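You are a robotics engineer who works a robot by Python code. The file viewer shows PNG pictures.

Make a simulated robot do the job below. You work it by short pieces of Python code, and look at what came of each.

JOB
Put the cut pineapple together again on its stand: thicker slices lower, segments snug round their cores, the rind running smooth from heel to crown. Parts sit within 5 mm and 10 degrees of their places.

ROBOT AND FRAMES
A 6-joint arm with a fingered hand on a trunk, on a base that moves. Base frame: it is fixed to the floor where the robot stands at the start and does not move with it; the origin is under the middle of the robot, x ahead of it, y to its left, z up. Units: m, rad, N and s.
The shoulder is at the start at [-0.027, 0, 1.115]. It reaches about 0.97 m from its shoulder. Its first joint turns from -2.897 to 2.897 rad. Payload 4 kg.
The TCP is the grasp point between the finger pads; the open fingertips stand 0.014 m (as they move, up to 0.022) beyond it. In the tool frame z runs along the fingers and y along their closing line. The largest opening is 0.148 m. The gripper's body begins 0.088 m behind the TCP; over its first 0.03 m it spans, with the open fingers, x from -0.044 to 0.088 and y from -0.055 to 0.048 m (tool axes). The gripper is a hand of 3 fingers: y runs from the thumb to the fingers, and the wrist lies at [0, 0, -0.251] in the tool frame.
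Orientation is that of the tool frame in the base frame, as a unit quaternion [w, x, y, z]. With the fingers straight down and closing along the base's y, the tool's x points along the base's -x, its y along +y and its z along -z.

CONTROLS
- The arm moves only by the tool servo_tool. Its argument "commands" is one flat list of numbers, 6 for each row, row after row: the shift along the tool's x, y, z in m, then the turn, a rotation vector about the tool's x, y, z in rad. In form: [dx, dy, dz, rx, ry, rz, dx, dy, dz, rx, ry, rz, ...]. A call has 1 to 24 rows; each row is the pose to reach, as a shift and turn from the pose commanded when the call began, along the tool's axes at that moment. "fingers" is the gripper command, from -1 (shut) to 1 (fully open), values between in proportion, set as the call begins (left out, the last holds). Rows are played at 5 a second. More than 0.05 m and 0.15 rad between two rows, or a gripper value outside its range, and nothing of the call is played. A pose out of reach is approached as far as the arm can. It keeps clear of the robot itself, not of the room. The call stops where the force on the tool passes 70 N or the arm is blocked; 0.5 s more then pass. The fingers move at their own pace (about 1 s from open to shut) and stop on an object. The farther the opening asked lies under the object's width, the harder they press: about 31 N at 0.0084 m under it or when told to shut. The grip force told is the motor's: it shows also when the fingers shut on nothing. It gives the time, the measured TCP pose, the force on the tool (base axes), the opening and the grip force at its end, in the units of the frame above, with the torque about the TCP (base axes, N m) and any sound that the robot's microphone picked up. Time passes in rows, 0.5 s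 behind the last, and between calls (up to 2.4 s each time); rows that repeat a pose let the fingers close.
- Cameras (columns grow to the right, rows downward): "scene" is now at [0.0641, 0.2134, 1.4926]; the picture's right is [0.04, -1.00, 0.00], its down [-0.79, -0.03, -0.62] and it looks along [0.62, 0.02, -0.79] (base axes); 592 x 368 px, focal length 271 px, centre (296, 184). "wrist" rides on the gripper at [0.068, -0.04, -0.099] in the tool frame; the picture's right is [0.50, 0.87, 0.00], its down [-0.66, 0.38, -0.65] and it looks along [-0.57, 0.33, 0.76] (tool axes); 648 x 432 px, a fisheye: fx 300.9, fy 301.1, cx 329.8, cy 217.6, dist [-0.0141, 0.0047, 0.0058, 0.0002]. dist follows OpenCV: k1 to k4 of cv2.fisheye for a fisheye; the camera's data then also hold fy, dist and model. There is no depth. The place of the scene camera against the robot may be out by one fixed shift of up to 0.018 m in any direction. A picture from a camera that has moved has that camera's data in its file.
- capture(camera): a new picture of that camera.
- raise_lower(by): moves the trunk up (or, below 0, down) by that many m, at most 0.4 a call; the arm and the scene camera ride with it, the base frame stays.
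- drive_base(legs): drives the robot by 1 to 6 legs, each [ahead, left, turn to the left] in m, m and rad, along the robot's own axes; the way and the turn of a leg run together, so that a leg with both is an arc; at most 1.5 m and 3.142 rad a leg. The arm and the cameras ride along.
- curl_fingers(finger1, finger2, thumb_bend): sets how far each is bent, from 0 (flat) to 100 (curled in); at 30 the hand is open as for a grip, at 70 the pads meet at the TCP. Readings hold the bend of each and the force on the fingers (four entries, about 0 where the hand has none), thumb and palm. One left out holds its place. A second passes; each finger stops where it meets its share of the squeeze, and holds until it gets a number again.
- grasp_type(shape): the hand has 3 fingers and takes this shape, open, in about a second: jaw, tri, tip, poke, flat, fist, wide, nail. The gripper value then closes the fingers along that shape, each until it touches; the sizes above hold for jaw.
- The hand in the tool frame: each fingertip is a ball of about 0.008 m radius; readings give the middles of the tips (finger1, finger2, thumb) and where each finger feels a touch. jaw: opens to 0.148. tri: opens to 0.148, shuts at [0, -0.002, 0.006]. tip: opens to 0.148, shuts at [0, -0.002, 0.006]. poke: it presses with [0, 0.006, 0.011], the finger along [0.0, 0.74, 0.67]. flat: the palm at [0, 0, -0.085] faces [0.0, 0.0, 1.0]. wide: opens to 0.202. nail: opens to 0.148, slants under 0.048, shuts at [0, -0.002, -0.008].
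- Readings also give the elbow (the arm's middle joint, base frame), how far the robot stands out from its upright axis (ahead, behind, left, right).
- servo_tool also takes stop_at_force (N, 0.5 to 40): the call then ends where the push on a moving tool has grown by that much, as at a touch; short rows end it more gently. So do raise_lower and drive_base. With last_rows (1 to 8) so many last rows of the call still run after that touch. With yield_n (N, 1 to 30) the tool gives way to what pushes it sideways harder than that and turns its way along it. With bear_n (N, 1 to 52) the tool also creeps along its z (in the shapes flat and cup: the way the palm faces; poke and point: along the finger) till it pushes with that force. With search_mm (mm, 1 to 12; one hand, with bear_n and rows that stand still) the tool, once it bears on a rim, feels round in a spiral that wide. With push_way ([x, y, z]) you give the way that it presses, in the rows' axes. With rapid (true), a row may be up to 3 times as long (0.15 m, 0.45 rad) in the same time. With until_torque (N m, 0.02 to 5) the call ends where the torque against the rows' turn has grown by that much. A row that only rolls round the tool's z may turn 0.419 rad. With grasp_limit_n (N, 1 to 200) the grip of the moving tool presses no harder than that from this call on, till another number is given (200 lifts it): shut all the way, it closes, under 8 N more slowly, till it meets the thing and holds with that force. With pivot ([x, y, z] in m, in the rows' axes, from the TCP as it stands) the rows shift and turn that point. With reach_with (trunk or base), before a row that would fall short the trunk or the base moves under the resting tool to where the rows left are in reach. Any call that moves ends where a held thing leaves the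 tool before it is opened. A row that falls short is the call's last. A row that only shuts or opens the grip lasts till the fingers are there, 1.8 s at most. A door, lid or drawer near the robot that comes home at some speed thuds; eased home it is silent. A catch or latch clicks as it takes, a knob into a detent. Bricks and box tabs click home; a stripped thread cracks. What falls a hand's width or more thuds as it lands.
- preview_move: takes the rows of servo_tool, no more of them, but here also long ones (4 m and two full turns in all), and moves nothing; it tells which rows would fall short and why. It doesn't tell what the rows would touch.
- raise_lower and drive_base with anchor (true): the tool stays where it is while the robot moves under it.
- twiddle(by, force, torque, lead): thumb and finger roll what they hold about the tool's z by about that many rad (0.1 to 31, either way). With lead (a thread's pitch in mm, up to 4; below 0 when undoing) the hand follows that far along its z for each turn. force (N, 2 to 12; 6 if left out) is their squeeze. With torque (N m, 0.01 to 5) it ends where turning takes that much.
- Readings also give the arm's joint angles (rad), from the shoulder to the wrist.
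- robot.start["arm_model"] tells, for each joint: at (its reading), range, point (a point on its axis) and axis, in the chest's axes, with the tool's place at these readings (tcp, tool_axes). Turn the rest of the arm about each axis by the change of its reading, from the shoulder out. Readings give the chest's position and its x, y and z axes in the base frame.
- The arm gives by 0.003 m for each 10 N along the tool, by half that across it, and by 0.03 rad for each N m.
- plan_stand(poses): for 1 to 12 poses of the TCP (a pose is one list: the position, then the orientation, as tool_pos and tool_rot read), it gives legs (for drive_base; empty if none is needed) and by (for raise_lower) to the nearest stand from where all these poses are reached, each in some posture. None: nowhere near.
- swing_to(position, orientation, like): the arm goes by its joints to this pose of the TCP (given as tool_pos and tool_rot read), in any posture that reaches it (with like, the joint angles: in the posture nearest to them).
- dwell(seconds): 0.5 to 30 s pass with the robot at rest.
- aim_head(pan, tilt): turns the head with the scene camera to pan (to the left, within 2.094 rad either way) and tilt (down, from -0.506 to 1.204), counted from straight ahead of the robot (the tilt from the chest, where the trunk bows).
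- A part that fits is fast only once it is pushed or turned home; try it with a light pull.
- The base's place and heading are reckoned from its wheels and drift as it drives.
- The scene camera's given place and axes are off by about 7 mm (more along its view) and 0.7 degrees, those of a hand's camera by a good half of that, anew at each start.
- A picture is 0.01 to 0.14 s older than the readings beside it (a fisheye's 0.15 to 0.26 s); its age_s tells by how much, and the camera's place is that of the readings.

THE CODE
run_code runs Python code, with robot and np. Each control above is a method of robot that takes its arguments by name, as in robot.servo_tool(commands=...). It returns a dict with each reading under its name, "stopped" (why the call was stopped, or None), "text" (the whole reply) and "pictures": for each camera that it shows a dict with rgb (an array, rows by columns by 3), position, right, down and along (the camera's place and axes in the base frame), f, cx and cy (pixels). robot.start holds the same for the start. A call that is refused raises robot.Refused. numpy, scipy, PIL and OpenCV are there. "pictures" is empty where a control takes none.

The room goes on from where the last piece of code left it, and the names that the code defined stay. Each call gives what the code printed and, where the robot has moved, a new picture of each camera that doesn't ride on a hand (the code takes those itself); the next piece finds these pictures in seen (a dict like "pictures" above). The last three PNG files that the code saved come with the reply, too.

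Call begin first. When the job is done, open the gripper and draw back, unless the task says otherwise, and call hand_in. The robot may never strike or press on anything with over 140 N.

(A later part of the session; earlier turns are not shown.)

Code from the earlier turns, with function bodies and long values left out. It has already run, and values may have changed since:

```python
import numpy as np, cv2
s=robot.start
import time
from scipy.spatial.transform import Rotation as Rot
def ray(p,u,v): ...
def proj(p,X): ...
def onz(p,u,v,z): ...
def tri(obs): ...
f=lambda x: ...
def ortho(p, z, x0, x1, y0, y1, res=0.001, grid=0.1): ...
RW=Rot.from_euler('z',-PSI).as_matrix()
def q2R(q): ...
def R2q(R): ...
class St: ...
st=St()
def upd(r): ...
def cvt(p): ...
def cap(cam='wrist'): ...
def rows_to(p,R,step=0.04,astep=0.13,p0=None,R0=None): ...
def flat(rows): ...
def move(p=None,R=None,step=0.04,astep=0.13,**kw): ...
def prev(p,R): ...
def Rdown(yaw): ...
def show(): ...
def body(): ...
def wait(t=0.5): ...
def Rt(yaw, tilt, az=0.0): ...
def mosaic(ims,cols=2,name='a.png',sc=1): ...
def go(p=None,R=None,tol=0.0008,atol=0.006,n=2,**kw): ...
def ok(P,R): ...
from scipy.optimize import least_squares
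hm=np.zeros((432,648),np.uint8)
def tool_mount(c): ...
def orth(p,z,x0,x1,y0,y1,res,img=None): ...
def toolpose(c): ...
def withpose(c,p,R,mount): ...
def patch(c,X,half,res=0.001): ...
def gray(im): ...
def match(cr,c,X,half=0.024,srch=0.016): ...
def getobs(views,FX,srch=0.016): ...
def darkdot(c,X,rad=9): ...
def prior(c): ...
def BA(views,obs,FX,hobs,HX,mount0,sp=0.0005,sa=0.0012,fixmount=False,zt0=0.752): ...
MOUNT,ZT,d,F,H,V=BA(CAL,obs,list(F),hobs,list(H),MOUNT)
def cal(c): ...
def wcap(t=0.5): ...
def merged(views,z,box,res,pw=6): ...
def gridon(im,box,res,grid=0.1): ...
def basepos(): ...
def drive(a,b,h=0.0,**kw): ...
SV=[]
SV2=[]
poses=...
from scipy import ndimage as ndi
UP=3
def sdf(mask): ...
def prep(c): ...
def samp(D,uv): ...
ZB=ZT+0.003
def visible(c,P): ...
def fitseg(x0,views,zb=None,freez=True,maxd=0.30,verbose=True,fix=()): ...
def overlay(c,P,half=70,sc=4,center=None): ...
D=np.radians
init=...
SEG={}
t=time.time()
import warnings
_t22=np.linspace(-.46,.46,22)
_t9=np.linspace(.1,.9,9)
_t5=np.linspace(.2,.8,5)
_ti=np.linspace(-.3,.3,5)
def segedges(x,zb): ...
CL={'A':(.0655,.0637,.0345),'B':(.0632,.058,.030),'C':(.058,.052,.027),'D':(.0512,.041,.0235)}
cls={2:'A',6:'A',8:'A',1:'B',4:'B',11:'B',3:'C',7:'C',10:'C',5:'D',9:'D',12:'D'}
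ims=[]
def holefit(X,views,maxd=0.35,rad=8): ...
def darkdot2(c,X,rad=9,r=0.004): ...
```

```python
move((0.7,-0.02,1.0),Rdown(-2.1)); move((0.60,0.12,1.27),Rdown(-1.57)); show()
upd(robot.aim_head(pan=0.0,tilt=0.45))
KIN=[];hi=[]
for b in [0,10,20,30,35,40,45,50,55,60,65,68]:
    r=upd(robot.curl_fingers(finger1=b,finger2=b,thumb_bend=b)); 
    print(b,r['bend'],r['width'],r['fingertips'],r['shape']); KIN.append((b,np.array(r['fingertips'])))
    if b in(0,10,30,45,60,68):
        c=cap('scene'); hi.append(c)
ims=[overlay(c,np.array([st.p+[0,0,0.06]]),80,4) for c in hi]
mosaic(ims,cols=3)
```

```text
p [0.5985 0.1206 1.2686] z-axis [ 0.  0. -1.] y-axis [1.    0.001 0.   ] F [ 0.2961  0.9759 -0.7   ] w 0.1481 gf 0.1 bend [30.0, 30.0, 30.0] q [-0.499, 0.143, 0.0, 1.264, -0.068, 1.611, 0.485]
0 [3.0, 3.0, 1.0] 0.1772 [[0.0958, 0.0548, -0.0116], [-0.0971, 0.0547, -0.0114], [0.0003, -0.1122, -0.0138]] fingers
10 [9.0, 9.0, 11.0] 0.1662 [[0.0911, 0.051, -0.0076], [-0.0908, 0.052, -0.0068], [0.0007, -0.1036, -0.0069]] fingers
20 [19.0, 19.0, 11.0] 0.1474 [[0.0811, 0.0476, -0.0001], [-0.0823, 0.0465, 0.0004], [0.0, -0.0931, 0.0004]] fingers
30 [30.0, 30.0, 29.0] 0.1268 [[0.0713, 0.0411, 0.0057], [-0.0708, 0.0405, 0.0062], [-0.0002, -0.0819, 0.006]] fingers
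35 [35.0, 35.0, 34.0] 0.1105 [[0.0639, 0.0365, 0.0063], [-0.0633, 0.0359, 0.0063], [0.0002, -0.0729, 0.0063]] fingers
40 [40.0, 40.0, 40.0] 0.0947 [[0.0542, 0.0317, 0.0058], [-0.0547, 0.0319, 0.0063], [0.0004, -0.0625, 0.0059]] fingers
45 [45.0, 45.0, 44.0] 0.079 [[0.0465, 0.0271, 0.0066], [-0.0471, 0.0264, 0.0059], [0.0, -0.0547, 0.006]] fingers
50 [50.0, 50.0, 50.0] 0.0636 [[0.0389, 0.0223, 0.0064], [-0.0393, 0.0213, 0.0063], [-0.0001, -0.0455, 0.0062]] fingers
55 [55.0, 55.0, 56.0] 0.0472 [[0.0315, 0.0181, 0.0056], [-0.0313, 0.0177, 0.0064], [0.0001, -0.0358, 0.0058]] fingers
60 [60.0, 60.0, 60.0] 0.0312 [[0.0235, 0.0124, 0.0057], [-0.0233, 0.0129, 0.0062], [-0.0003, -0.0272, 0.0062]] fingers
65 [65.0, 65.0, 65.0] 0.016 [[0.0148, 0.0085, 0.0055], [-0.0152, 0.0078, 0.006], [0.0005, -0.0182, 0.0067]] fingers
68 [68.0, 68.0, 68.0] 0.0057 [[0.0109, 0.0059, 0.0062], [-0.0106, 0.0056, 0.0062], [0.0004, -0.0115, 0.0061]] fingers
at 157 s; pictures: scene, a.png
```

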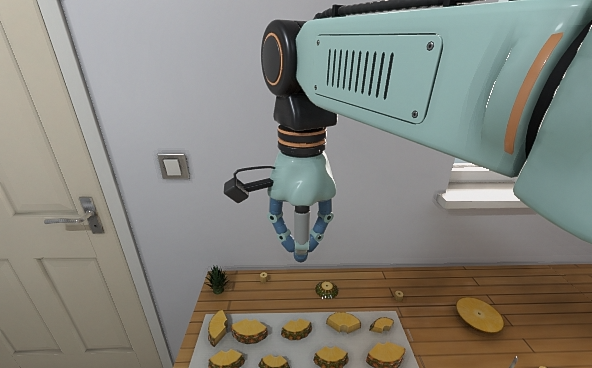

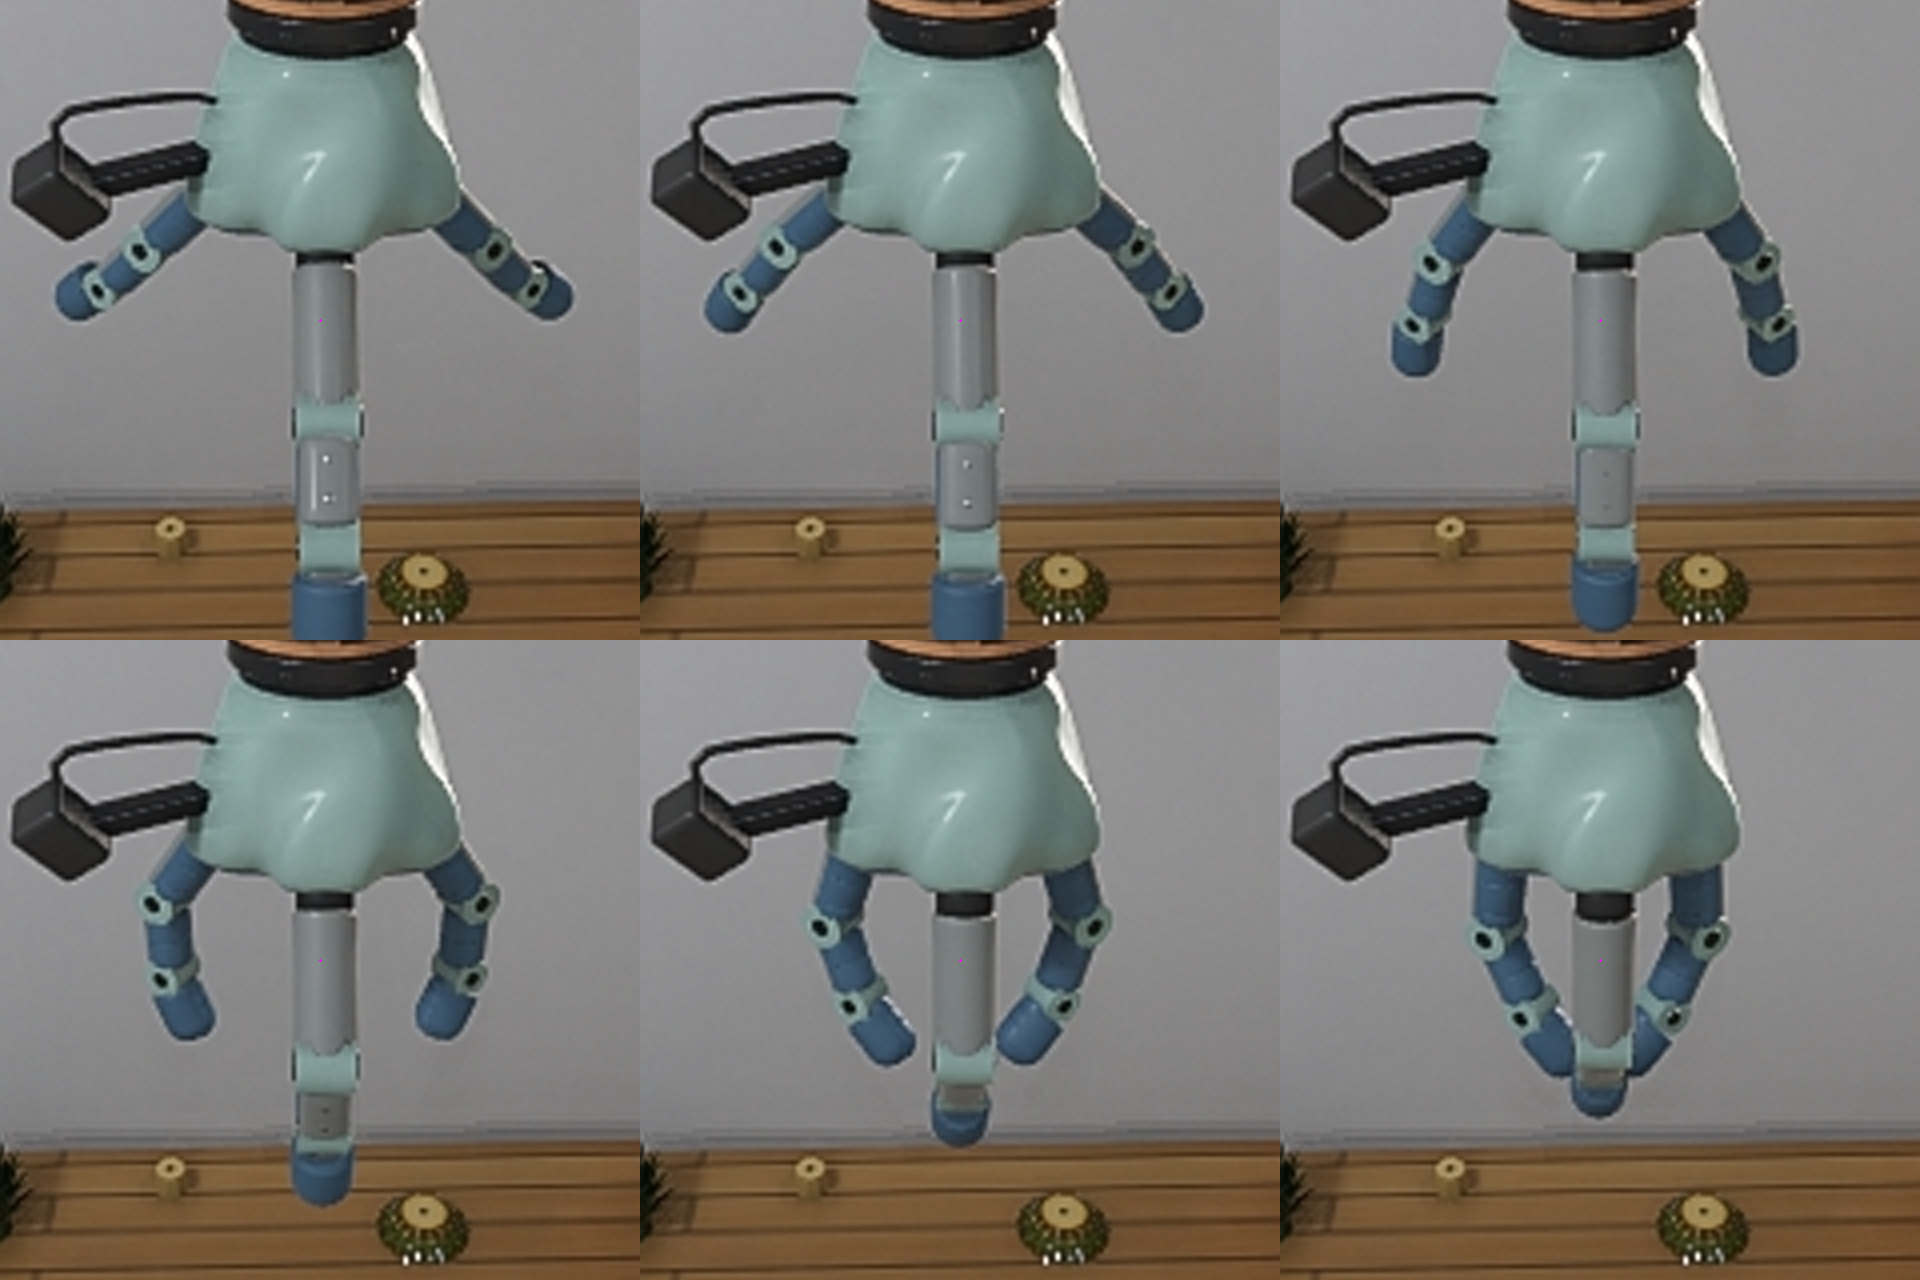

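```python
go((0.55,0.135,1.40),Rdown(-3.14)); show()
upd(robot.aim_head(pan=0.0,tilt=0.05))
def toolplane(c,half=0.13,res=0.0004):
    # rectify the tool's y-z plane
    ys=np.arange(-half,half,res); zs=np.arange(-0.19,0.04,res)
    L=np.stack(np.broadcast_arrays(0.,ys[None,:],zs[:,None]),-1); X=st.p+L@st.R.T
    uv=proj(c,X).astype(np.float32); im=cv2.remap(c['rgb'],uv[...,0],uv[...,1],cv2.INTER_CUBIC)
    for y in np.arange(-0.12,0.121,0.02):
        for z in np.arange(-0.18,0.03,0.02):
            cv2.drawMarker(im,(int((y+half)/res),int((z+0.19)/res)),(255,0,0) if abs(y)<1e-6 or abs(z)<1e-6 else (255,255,0),cv2.MARKER_CROSS,7,1)
    return im
ims=[];WB={}
for b in [62,55,48,40,33,20]:
    r=upd(robot.curl_fingers(finger1=b,finger2=b,thumb_bend=b)); 
    ims.append(toolplane(cap('scene'))); WB[b]=wcap()
mosaic(ims,cols=3); mosaic([c['rgb'] for c in WB.values()],cols=3,name='b.png')
```

```text
p [0.5466 0.1356 1.3973] z-axis [ 0.0107  0.0014 -0.9999] y-axis [-0.0011 -1.     -0.0015] F [ 0.3117 -0.0536 -0.1   ] w 0.0057 gf 0.0 bend [68.0, 68.0, 68.0] q [-0.621, 0.168, 0.0, 0.841, -0.094, 2.007, 2.14]
at 172 s; pictures: scene, a.png, b.png
```

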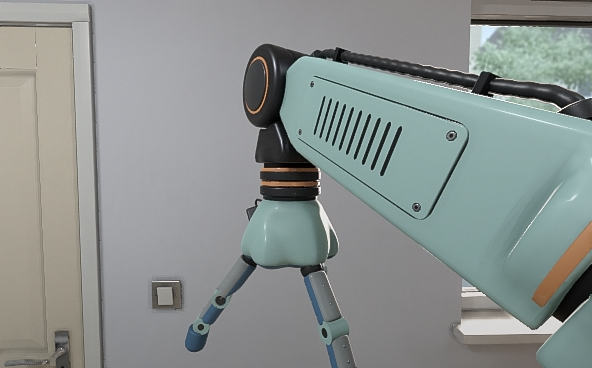

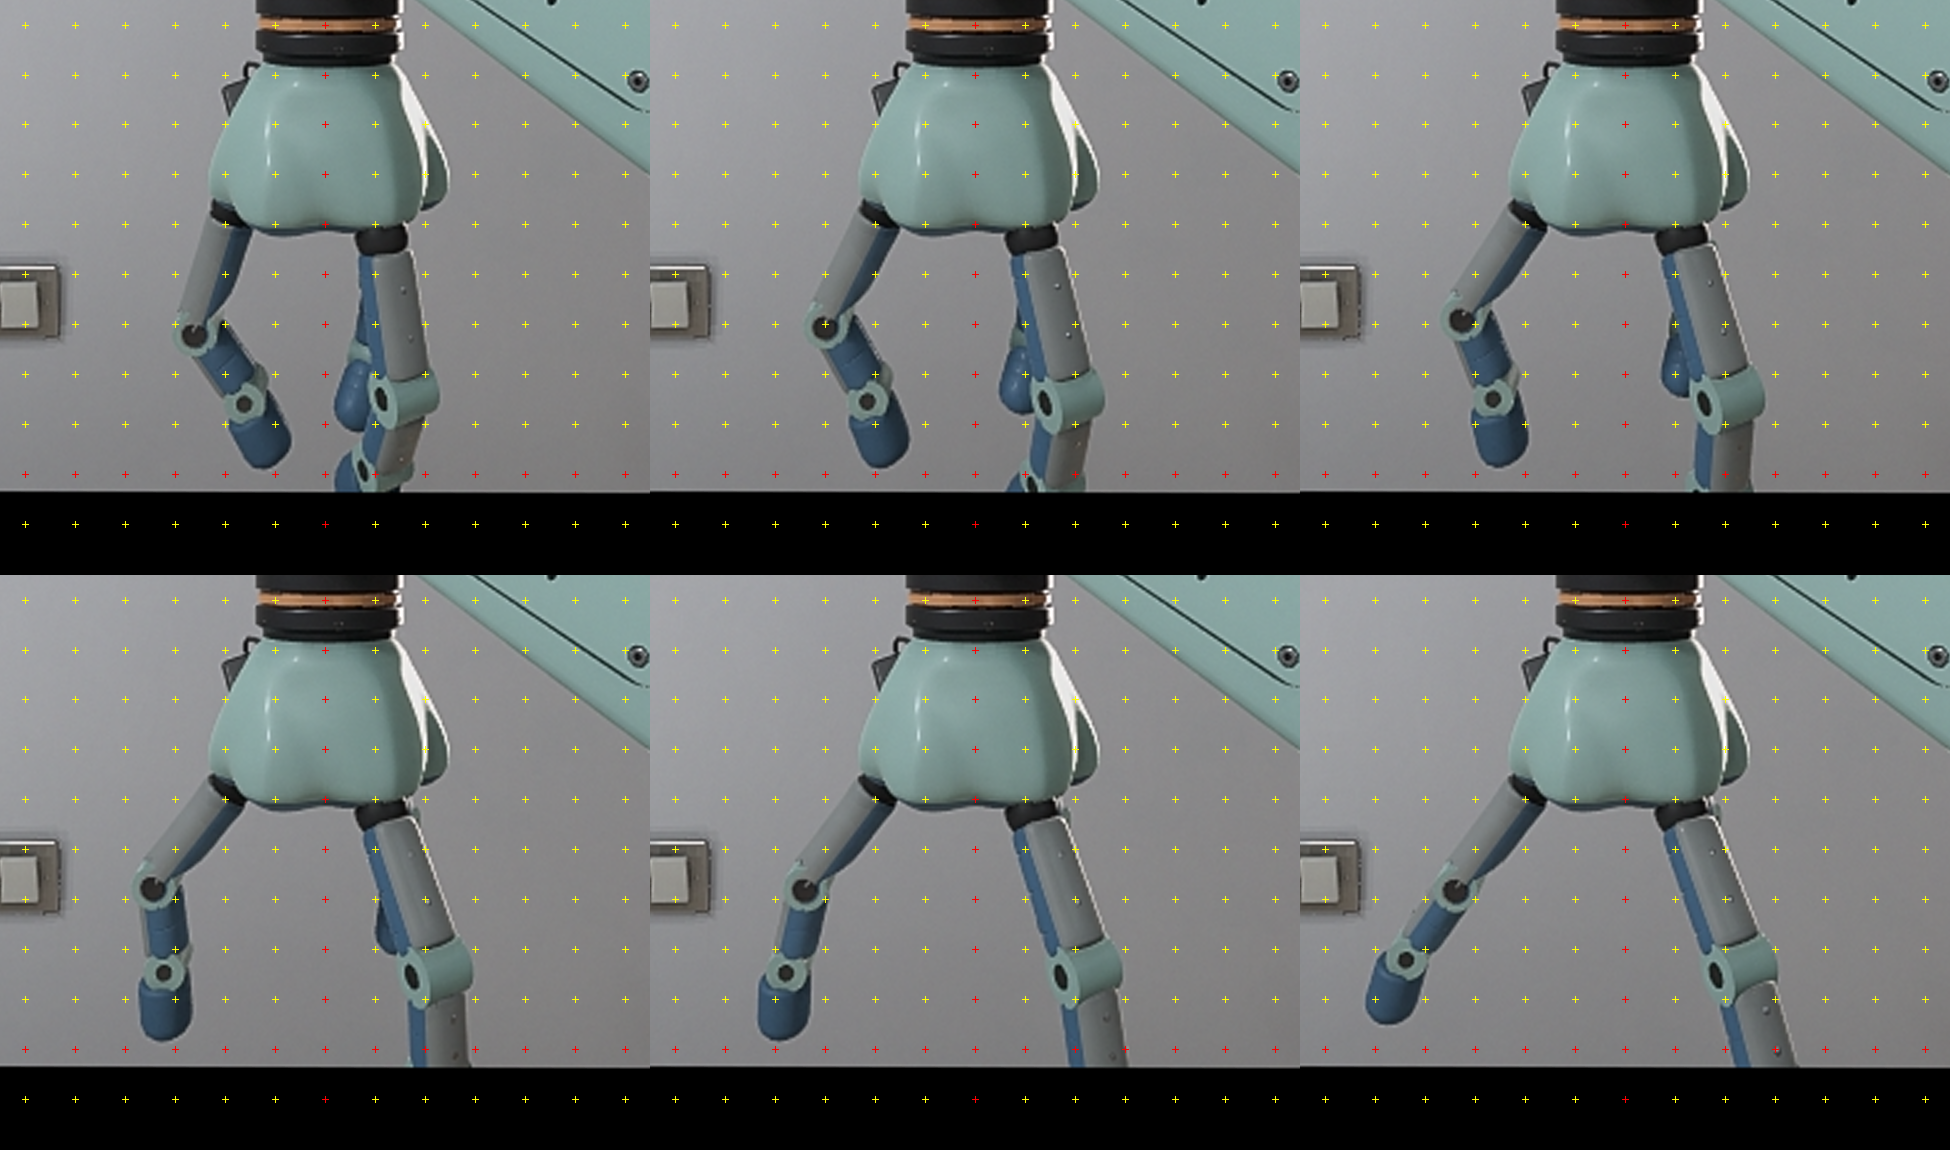

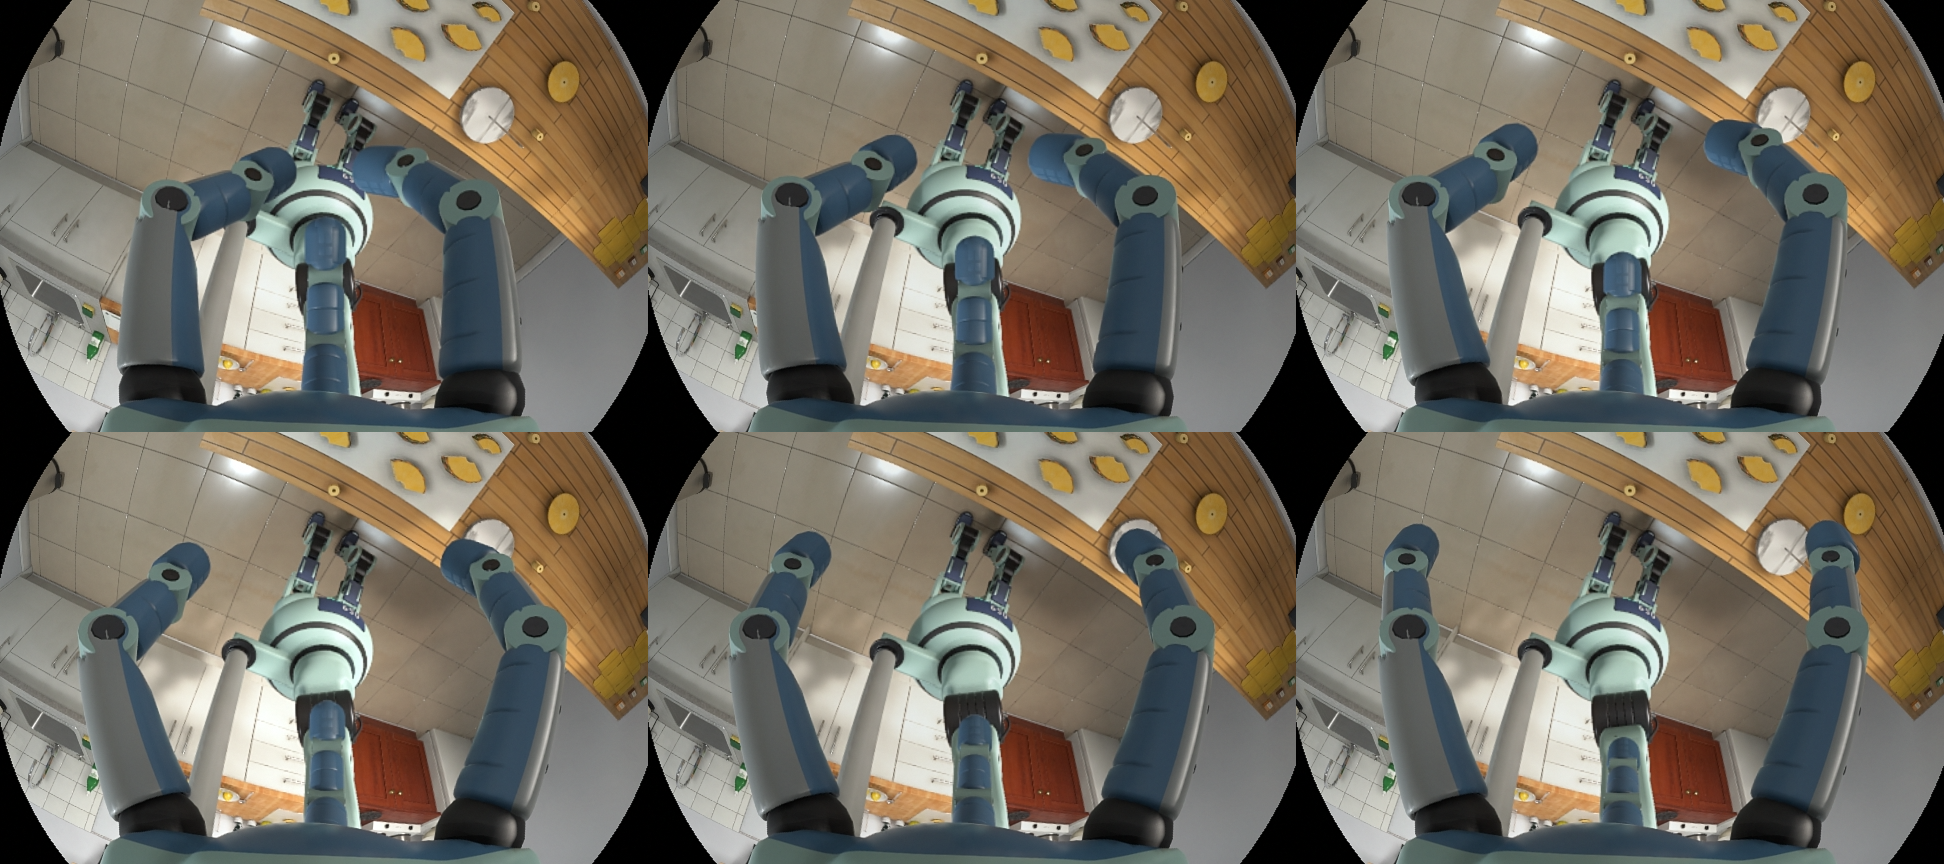

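```python
upd(robot.grasp_type(shape='jaw'))
move((0.58,0.0,1.15),Rdown(-1.57)); upd(robot.aim_head(pan=-0.3,tilt=0.95))
def unwrap(k,views,x=None,res=0.00025):
    x=SEG[k] if x is None else x
    cx,cy,ph,al,ri,Rb,Rt_,h,zb=x
    a=ph+np.radians(np.arange(-62,62,0.25)); zz=np.arange(h+0.002,-0.002,-res)
    t=zz/h; R=Rb+(Rt_-Rb)*t+0.004*t*(1-t)
    P=np.stack([cx+R[:,None]*np.cos(a),cy+R[:,None]*np.sin(a),zb+zz[:,None]+0*a],-1)
    N=np.stack([np.cos(a),np.sin(a),0*a+(Rb-Rt_)/h],-1); N/=np.linalg.norm(N,axis=1)[:,None]
    acc=0;ws=0
    for c in views:
        d=c['position']-P; dist=np.linalg.norm(d,axis=-1); cs=(d*N).sum(-1)/dist
        uv=proj(c,P).astype(np.float32); m=cv2.remap(255-hm,uv[...,0],uv[...,1],cv2.INTER_NEAREST)>0
        w=(np.clip(cs,0,1)/dist)**10*m
        acc=acc+cv2.remap(c['rgb'],uv[...,0],uv[...,1],cv2.INTER_CUBIC)*w[...,None]; ws=ws+w
    im=np.clip(255*(acc/(ws[...,None]+1e-9)/255*1.7)**0.85,0,255).astype(np.uint8)
    cv2.putText(im,str(k),(5,20),0,0.7,(255,255,255),2)
    return im
order=[5,9,12,3,7,10,1,4,11,2,6,8]
mosaic([unwrap(k,SV2 if k in(4,5,6,7,8) else SV) for k in order],cols=3)
```

```text
at 177 s; pictures: scene, a.png
```

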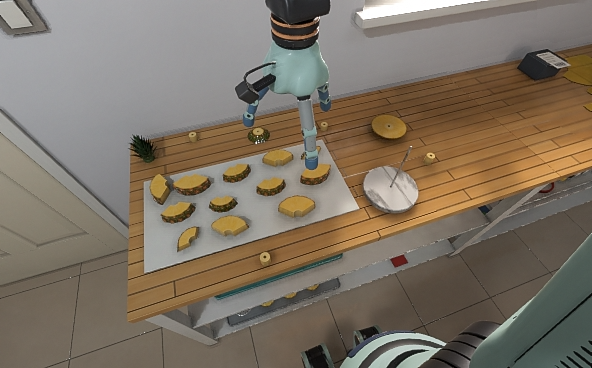

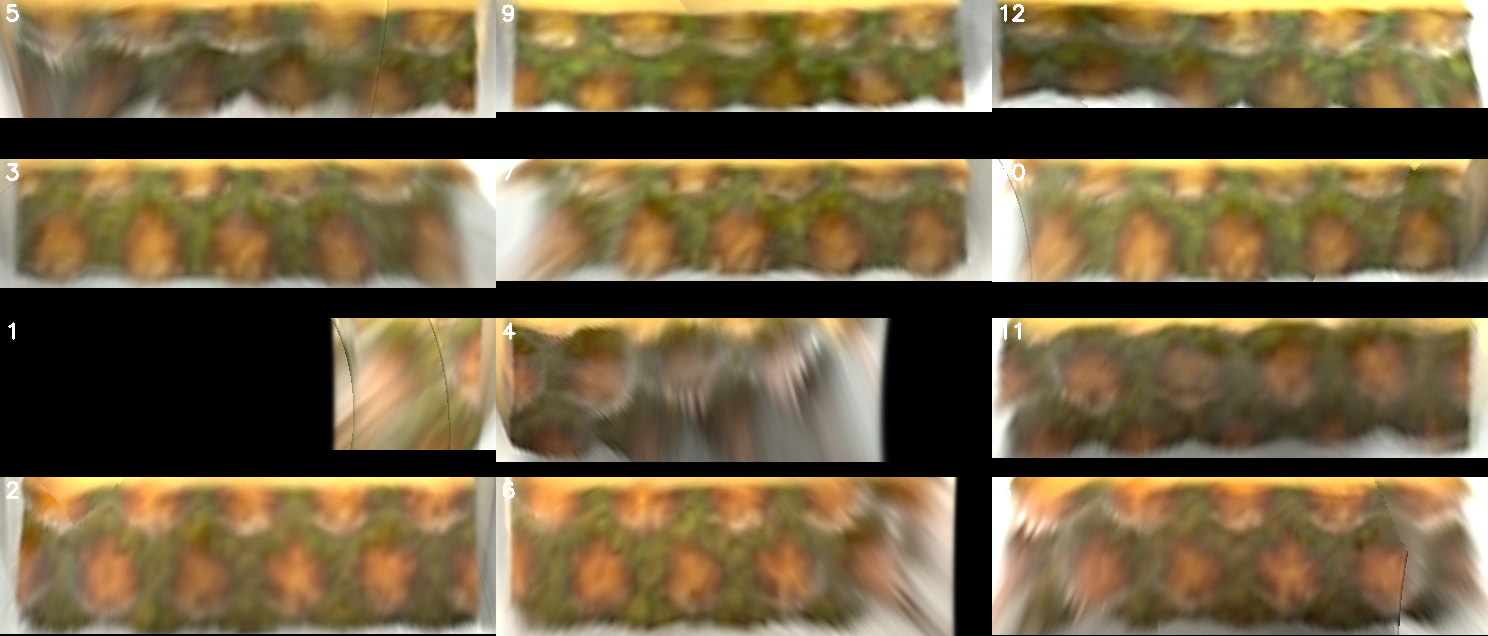

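```python
move((0.58,-0.08,1.12),Rdown(-0.52))
drive(0.195,-0.45)
upd(robot.aim_head(pan=-0.3,tilt=0.95))
SV3=[]
move((0.68,-0.5,1.06))
poses=[((0.74,-0.5,0.92),Rdown(-0.52)),((0.80,-0.47,0.87),Rdown(-0.52)),((0.80,-0.52,0.87),Rdown(0.6)),((0.84,-0.47,0.88),Rdown(-1.57)),((0.70,-0.52,0.88),Rdown(-1.57)),((0.66,-0.53,0.87),Rdown(-0.3)),((0.62,-0.47,0.92),Rdown(0.7))]
for P,R in poses:
    if not ok(P,R): continue
    r=move(P,R)
    if r['stopped']: break
    SV3.append(wcap()); show()
mosaic([c['rgb'] for c in SV3],cols=3)
```

```text
base [ 0.1964 -0.4446] -0.002 chest [ 0.1401 -0.4443  1.1225] pitch 0.14 out [0.483, 0.283, 0.352, 0.26] travel [-0.268, 0.049]
p [ 0.7409 -0.5006  0.9207] z-axis [-0.0002 -0.0045 -1.    ] y-axis [ 0.4986  0.8668 -0.004 ] F [ 0.4879 -0.1481  0.5   ] w 0.1475 gf 0.0 bend [30.0, 30.0, 26.0] q [0.091, 0.609, 0.0, 1.524, 0.012, 0.869, -1.15]
p [ 0.7997 -0.4694  0.8691] z-axis [ 0.0002  0.0045 -1.    ] y-axis [0.4986 0.8668 0.004 ] F [-0.1417 -0.2644  0.    ] w 0.1475 gf 0.1 bend [30.0, 30.0, 26.0] q [0.035, 0.833, 0.0, 1.244, 0.012, 0.929, -1.094]
p [ 0.802  -0.5212  0.8686] z-axis [ 0.  0. -1.] y-axis [-0.5676  0.8233  0.    ] F [-0.5824 -0.0282 -0.3   ] w 0.1475 gf 0.0 bend [30.0, 30.0, 26.0] q [0.115, 0.845, 0.0, 1.216, 0.019, 0.941, -2.307]
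p [ 0.8391 -0.4692  0.8821] z-axis [ 0.0038 -0.0024 -1.    ] y-axis [ 1.     -0.0007  0.0038] F [0.8123 0.2454 0.    ] w 0.1475 gf 0.1 bend [30.0, 30.0, 26.0] q [0.03, 0.925, 0.0, 1.007, 0.003, 1.066, -0.035]
p [ 0.7006 -0.5205  0.8791] z-axis [-0.0027  0.0007 -1.    ] y-axis [ 1.      0.001  -0.0027] F [ 0.4534  0.2108 -0.7   ] w 0.1475 gf 0.0 bend [30.0, 30.0, 26.0] q [0.136, 0.606, 0.0, 1.688, 0.03, 0.714, -0.161]
p [ 0.6602 -0.5294  0.8717] z-axis [ 0.0026  0.0011 -1.    ] y-axis [0.2991 0.9542 0.0018] F [-0.2517  0.5888  0.5   ] w 0.1475 gf 0.1 bend [30.0, 30.0, 26.0] q [0.169, 0.545, 0.0, 1.848, 0.045, 0.609, -1.477]
p [ 0.6205 -0.4709  0.9216] z-axis [-0.004  -0.0004 -1.    ] y-axis [-0.6489  0.7608  0.0023] F [ 0.6043 -0.7777  0.4   ] w 0.1475 gf 0.0 bend [30.0, 30.0, 26.0] q [0.052, 0.363, 0.0, 2.004, 0.01, 0.639, -2.34]
at 203 s; pictures: scene, a.png
```

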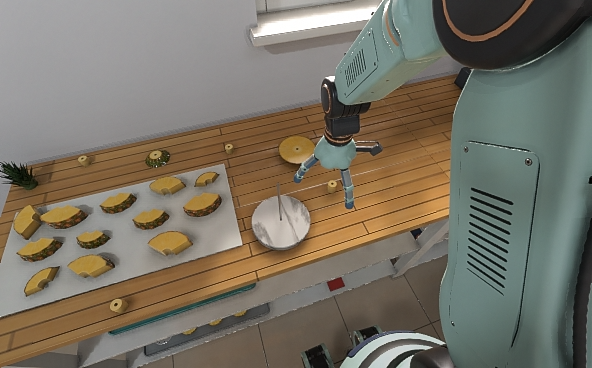

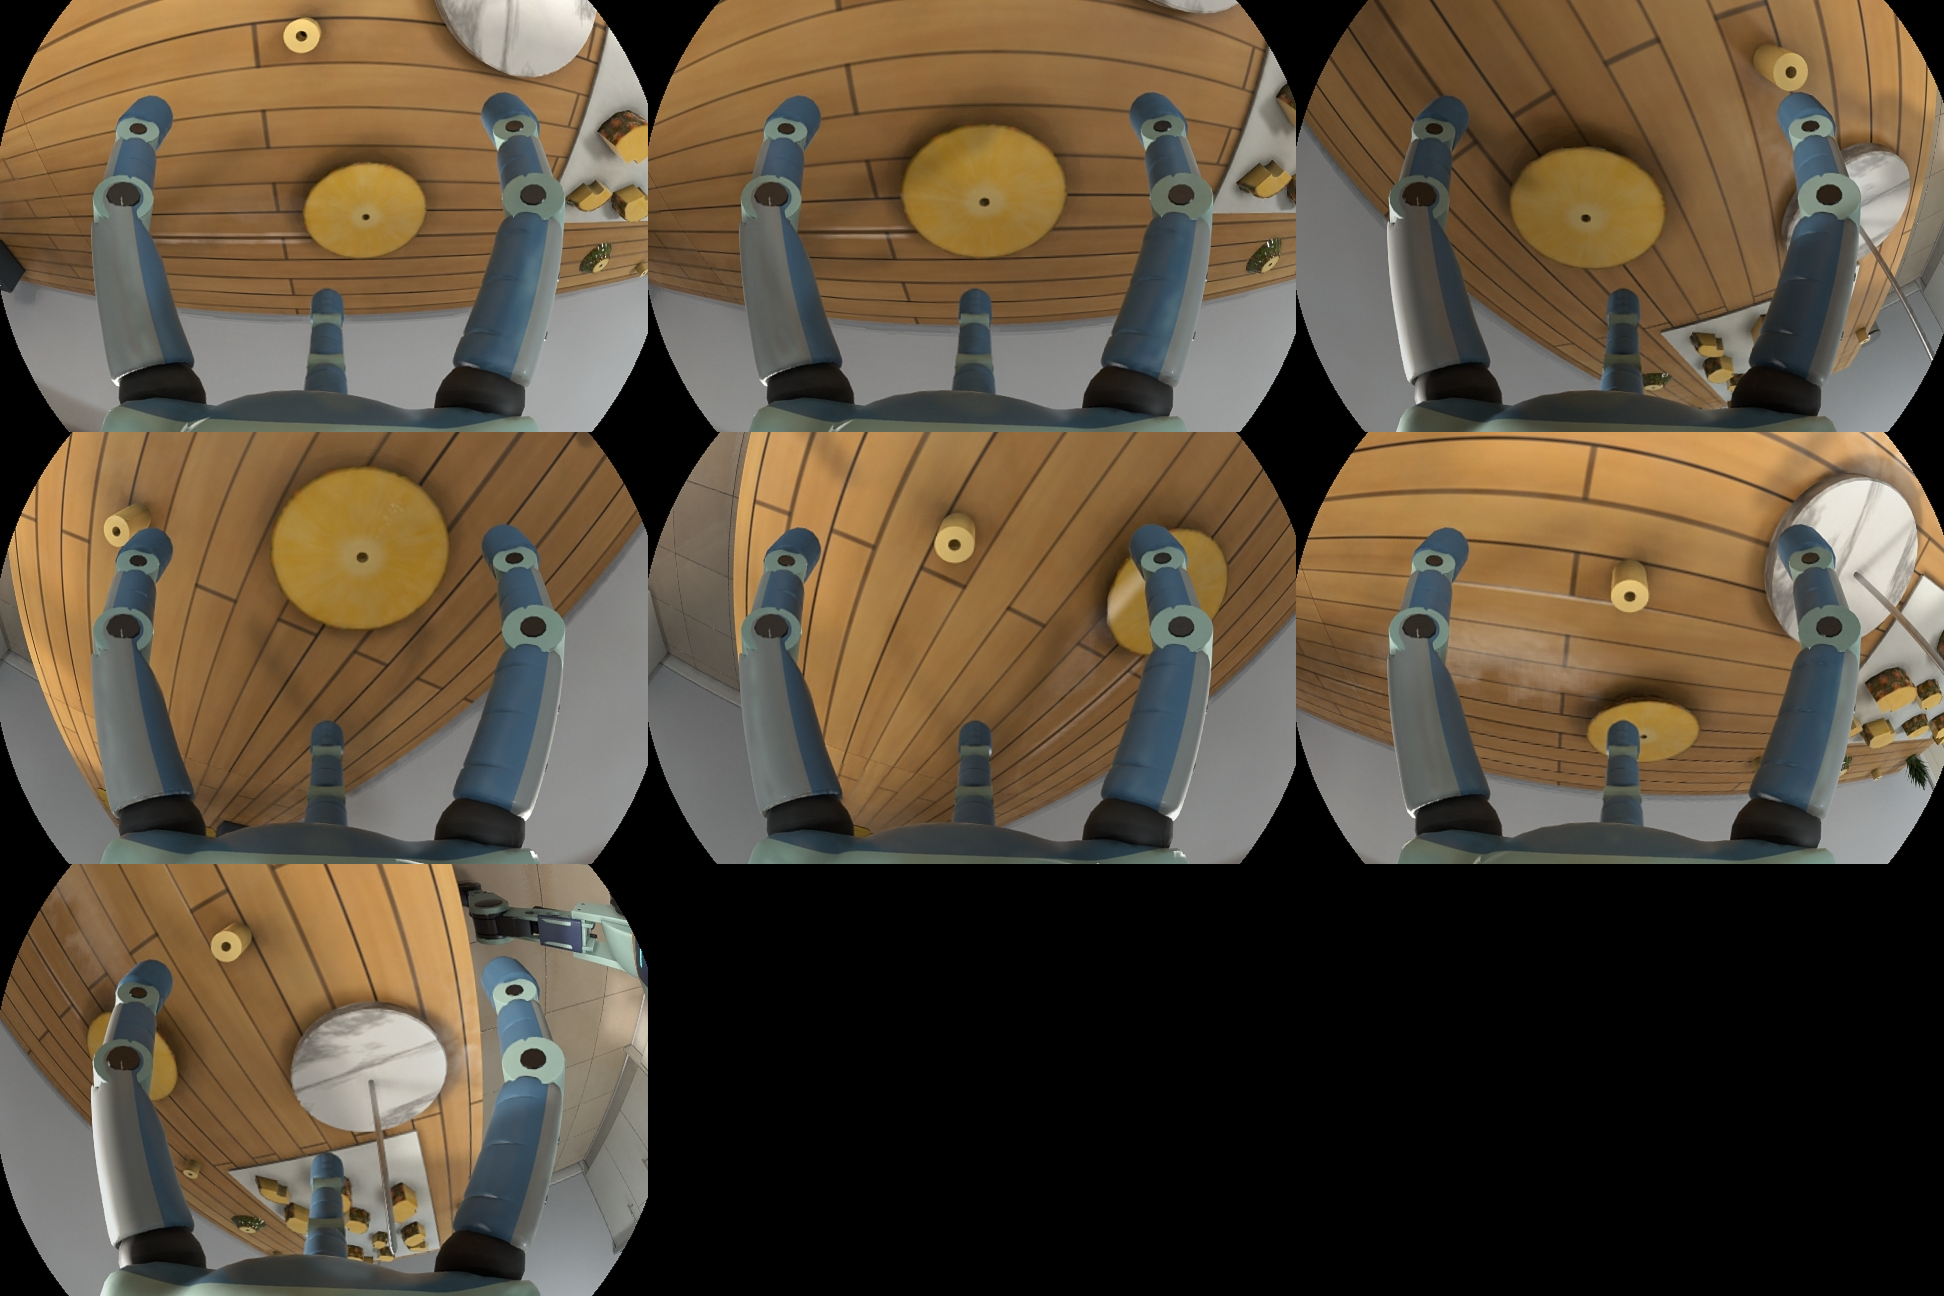

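```python
FB=np.array([0,20,33,40,48,55,62,70])
FK=np.array([[.072,-.050,.100,-.028,.112,-.013],[.068,-.046,.088,-.019,.093,0.],[.068,-.046,.076,-.014,.0765,.006],[.069,-.047,.065,-.014,.0635,.006],[.066,-.045,.053,-.014,.0487,.006],[.060,-.042,.044,-.013,.0357,.006],[.053,-.039,.033,-.012,.0228,.006],[.044,-.036,.020,-.010,.008,.006]])
FD=np.array([[.866,.5],[-.866,.5],[0,-1.]])
def b2r(b): return np.interp(b,FB,FK[:,4])
def r2b(r): return float(np.interp(r,FK[::-1,4],FB[::-1]))
def handspheres(bend):
    S=[]
    for i,b in enumerate(bend):
        k=[np.interp(b,FB,FK[:,j]) for j in range(6)]
        pl=np.array([[.036,-.092],k[0:2],k[2:4],k[4:6]])
        for j in range(3):
            for t in np.linspace(0,1,6)[1:]:
                q=pl[j]*(1-t)+pl[j+1]*t; S.append([*(FD[i]*q[0]),q[1],0.008 if (j==2 and t>0.7) else 0.0095])
    for z in np.arange(-0.093,-0.135,-0.01):
        for a in np.arange(0,6.28,0.2): S.append([.040*np.cos(a),.040*np.sin(a),z,.008])
    for rr in(0.0,.01,.02,.03):
        for a in np.arange(0,6.28,0.4): S.append([rr*np.cos(a),rr*np.sin(a),-.093,.008])
    for z in np.arange(-0.15,-0.23,-0.015): S.append([0,0,z,.036])
    S.append([0,0,-.251,.055]); S.append([.074,-.043,-.108,.022]); S.append([.055,-.032,-.108,.01])
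    return np.array(S)
ROD=np.array([0.6175,-0.332,0.963]); OBS={}
def clear(p,R,bend=None,skip=()):
    S=handspheres(st.r['bend'] if bend is None else bend); P=p+S[:,:3]@R.T; rr=S[:,3]; out={}
    def cyl(c,r,ztop):
        dr=np.hypot(P[:,0]-c[0],P[:,1]-c[1])-r; dz=P[:,2]-ztop
        return (np.where((dr>0)&(dz>0),np.hypot(dr,dz),np.maximum(dr,dz))-rr).min()
    out['rod']=cyl(ROD,.0025,ROD[2]); out['table']=(P[:,2]-rr).min()-0.763; out['wall']=1.085-(P[:,0]+rr).max()
    out['plate']=cyl(ROD,.082,.784)
    for k,(c,r,zt) in OBS.items(): out[k]=cyl(c,r,zt)
    for k in skip: out.pop(k,None)
    return out
def pathclear(p,R,bend=None,skip=(),p0=None,R0=None):
    p0=st.p if p0 is None else p0; R0=st.R if R0 is None else R0
    w=Rot.from_matrix(R0.T@R).as_rotvec(); n=int(max(2,np.linalg.norm(p-p0)/0.005,np.linalg.norm(w)/0.04)); best={}
    for t in np.linspace(0,1,n+1)[1:]:
        for k,v in clear(p0+(p-p0)*t,R0@Rot.from_rotvec(w*t).as_matrix(),bend,skip).items(): best[k]=min(best.get(k,9),v)
    k=min(best,key=best.get); return k,round(best[k],4)
def sgo(p=None,R=None,margin=0.012,skip=(),fine=False,**kw):
    p=st.p.copy() if p is None else np.asarray(p,float); R=st.R.copy() if R is None else R
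    k,v=pathclear(p,R,skip=skip)
    if v<margin: raise RuntimeError(f'path too close to {k}: {v}')
    if not ok(p,R): raise RuntimeError('not reachable')
    r=(go if fine else move)(p,R,**kw)
    if r['stopped']: raise RuntimeError('stopped '+str(r['stopped']))
    return r
HEEL,e=holefit(H[0],SV3,0.3,10); print(HEEL,e)
COREA,e=holefit(H[1],SV3,0.3,14); print(COREA,e)
OBS['heel']=(HEEL,.067,.79); OBS['coreA']=(COREA,.014,.798); OBS['coreD']=(H[2],.014,.785); OBS['coreB']=(H[4],.014,.793); OBS['coreC']=(H[5],.014,.79); OBS['cap']=(H[3],.042,.783); OBS['crown']=(np.array([.985,.392]),.05,.88)
for k,x in SEG.items(): OBS['s%d'%k]=(x[:2]+0.035*np.array([np.cos(x[2]),np.sin(x[2])]),x[5]*0.87,x[7]+x[8])
sgo((0.66,-0.6,0.95),Rdown(0.3))
sgo((0.76,-0.64,0.825),Rt(0.53,0.6,1.05)); c=wcap(); SV3.append(c); show()
mosaic([overlay(c,HEEL[None],90,5),overlay(SV3[3],HEEL[None],100,4),overlay(SV3[5],COREA[None],40,10),overlay(SV3[6],ROD[None],40,10)])
```

```text
[ 0.8636 -0.4613  0.7875] [array([-0.5, -0.1]), array([-0.4,  0.4]), array([-0.1, -0.6])]
[ 0.6858 -0.5184  0.7955] [array([-0. , -0.3]), array([-0.7, -0.5]), array([-0.7, -0.7]), array([-0.1, -1.1]), array([-0.6,  0.4]), array([-1. ,  0.1])]
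NOT OK [ 0.76  -0.64   0.825] would fall short: row 1 (row 1: joint 6 at its end (1 is at the shoulder); short by 0.044 m and 0.175 rad; another posture of the arm reaches the last pose; with reach_with the robot looks for a place from which the rows are in reach)
fingertips at the last po
Traceback (most recent call last):
  File "code23", line 52, in <module>
    sgo((0.76,-0.64,0.825),Rt(0.53,0.6,1.05)); c=wcap(); SV3.append(c); show()
    ~~~^^^^^^^^^^^^^^^^^^^^^^^^^^^^^^^^^^^^^^
  File "code23", line 43, in sgo
    if not ok(p,R): raise RuntimeError('not reachable')
                    ^^^^^^^^^^^^^^^^^^^^^^^^^^^^^^^^^^^
RuntimeError: not reachable
at 205 s; pictures: scene
```

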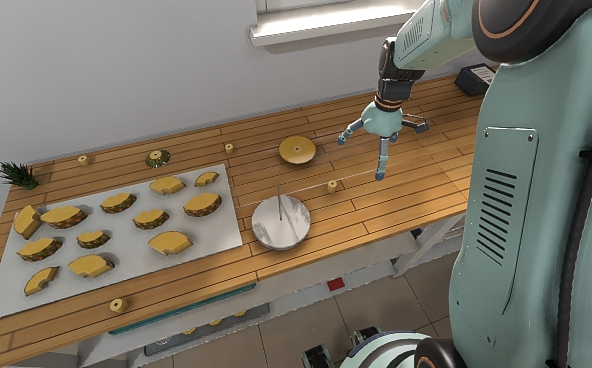

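```python
AM=s['arm_model']; JI=[0,1,3,4,5,6]
_ax=np.array(AM['axis'])[JI]; _ax/=np.linalg.norm(_ax,axis=1)[:,None]; _pt=np.array(AM['point'])[JI]; _at=np.array(AM['at'])[JI]; QR=np.array(AM['range'])[JI]
_tR=Rot.from_matrix(np.array(AM['tool_axes']).T).as_matrix(); _tp=np.array(AM['tcp'])
def chest(): return RW@np.array(st.r['chest position']),RW@Rot.from_matrix(np.array(st.r['chest axes']).T).as_matrix()
def fk(q,ch=None):
    cp,cR=chest() if ch is None else ch
    R=cR.copy(); t=cp.copy(); A=[];Pn=[]
    Rs=Rot.from_rotvec(_ax*(q-_at)[:,None]).as_matrix()
    for i in range(6):
        A.append(R@_ax[i]); Pn.append(R@_pt[i]+t)
        t=t+R@(_pt[i]-Rs[i]@_pt[i]); R=R@Rs[i]
    p=R@_tp+t; A=np.array(A); J=np.r_[np.cross(A,p-np.array(Pn)).T,A.T]
    return p,R@_tR,J
def qnow(): return np.array(st.r['joint angles'])[JI]
def ik(p,R,q0=None,ch=None,n=None):
    q=qnow() if q0 is None else np.array(q0,float); ch=chest() if ch is None else ch
    p0,R0,_=fk(q,ch); w=Rot.from_matrix(R0.T@R).as_rotvec(); p=np.asarray(p,float)
    n=n or int(max(2,np.linalg.norm(p-p0)/0.02,np.linalg.norm(w)/0.08)); Q=[]
    for t in np.linspace(0,1,n+1)[1:]:
        pt=p0+(p-p0)*t; Rt_=R0@Rot.from_rotvec(w*t).as_matrix()
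        for it in range(25):
            a,B,J=fk(q,ch); e=np.r_[pt-a,Rot.from_matrix(Rt_@B.T).as_rotvec()]
            if np.linalg.norm(e)<2e-4: break
            q=q+np.clip(J.T@np.linalg.solve(J@J.T+1e-4*np.eye(6),e),-.3,.3)
        Q.append(q.copy())
    Q=np.array(Q); mar=np.minimum(Q-QR[:,0],QR[:,1]-Q).min(0)
    return q,round(float(np.linalg.norm(e)),4),mar.round(2),round(float(abs(Q[:,4]).min()),2)
print(fk(qnow())[0],st.p)
for P,R in [((0.76,-0.64,0.825),Rt(0.1,0.6,0.6)),((0.74,-0.62,0.825),Rt(-0.1,0.6,0.3)),((0.75,-0.63,0.825),Rt(0.0,0.55,0.4))]: print(ik(P,R),pathclear(np.array(P),R))
sgo((0.75,-0.63,0.825),Rt(0.0,0.55,0.4)); c=wcap(); SV3.append(c); show()
mosaic([overlay(c,HEEL[None],90,5),overlay(SV3[3],HEEL[None],100,4),overlay(SV3[5],COREA[None],40,10),overlay(SV3[6],ROD[None],40,10)])
```

```text
[ 0.6574 -0.5981  0.9469] [ 0.6576 -0.5992  0.9468]
(array([ 0.5159,  0.8346,  1.6164,  1.2049,  0.647 , -3.2061]), 0.0001, array([ 2.35,  1.22,  0.81,  1.66,  1.27, -0.2 ]), 0.6) ('table', np.float64(0.0266))
(array([ 0.4518,  0.7377,  1.8591,  1.6877,  0.4539, -3.4991]), 0.0, array([ 2.41,  1.32,  0.7 ,  1.17,  1.29, -0.5 ]), 0.41) ('table', np.float64(0.0229))
(array([ 0.4651,  0.7671,  1.7466,  1.35  ,  0.4801, -3.2541]), 0.0001, array([ 2.4 ,  1.29,  0.79,  1.51,  1.29, -0.25]), 0.47) ('table', np.float64(0.0248))
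NOT OK [ 0.75  -0.63   0.825] would fall short: row 1 (row 1: joint 6 at its end (1 is at the shoulder); short by 0.021 m and 0.087 rad; another posture of the arm reaches the last pose; with reach_with the robot looks for a place from which the rows are in reach)
fingertips at the last po
Traceback (most recent call last):
  File "code24", line 31, in <module>
    sgo((0.75,-0.63,0.825),Rt(0.0,0.55,0.4)); c=wcap(); SV3.append(c); show()
    ~~~^^^^^^^^^^^^^^^^^^^^^^^^^^^^^^^^^^^^^
  File "code23", line 43, in sgo
    if not ok(p,R): raise RuntimeError('not reachable')
                    ^^^^^^^^^^^^^^^^^^^^^^^^^^^^^^^^^^^
RuntimeError: not reachable
at 205 s; pictures: scene
```

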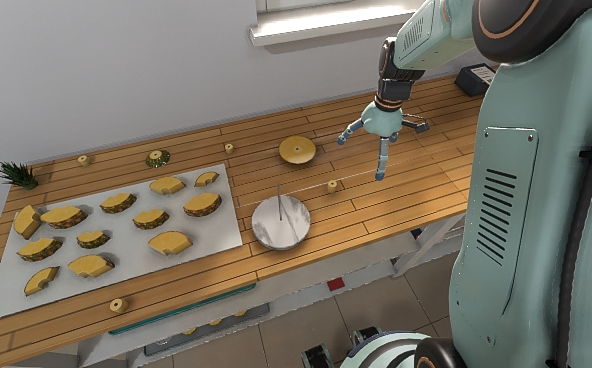

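```python
P,R=(0.76,-0.66,0.815),Rt(0.2,0.35,0.4)
print(ik(P,R),pathclear(np.array(P),R))
sgo(P,R); c=wcap(); SV3.append(c); show()
mosaic([overlay(c,HEEL[None],80,5),overlay(SV3[3],HEEL[None],100,4),overlay(SV3[5],COREA[None],40,10),overlay(SV3[6],ROD[None],40,10)])
```

```text
(array([ 0.4455,  0.8291,  1.5371,  0.6937,  0.5113, -2.7983]), 0.0, array([2.42, 1.23, 0.82, 2.17, 1.26, 0.2 ]), 0.51) ('table', np.float64(0.019))
p [ 0.7621 -0.6611  0.8122] z-axis [ 0.3116  0.1301 -0.9413] y-axis [-0.213   0.9749  0.0642] F [-0.447   0.0127 -0.4   ] w 0.1475 gf 0.3 bend [30.0, 30.0, 26.0] q [0.443, 0.836, 0.0, 1.525, 0.679, 0.513, -2.787]
at 207 s; pictures: scene, a.png
```

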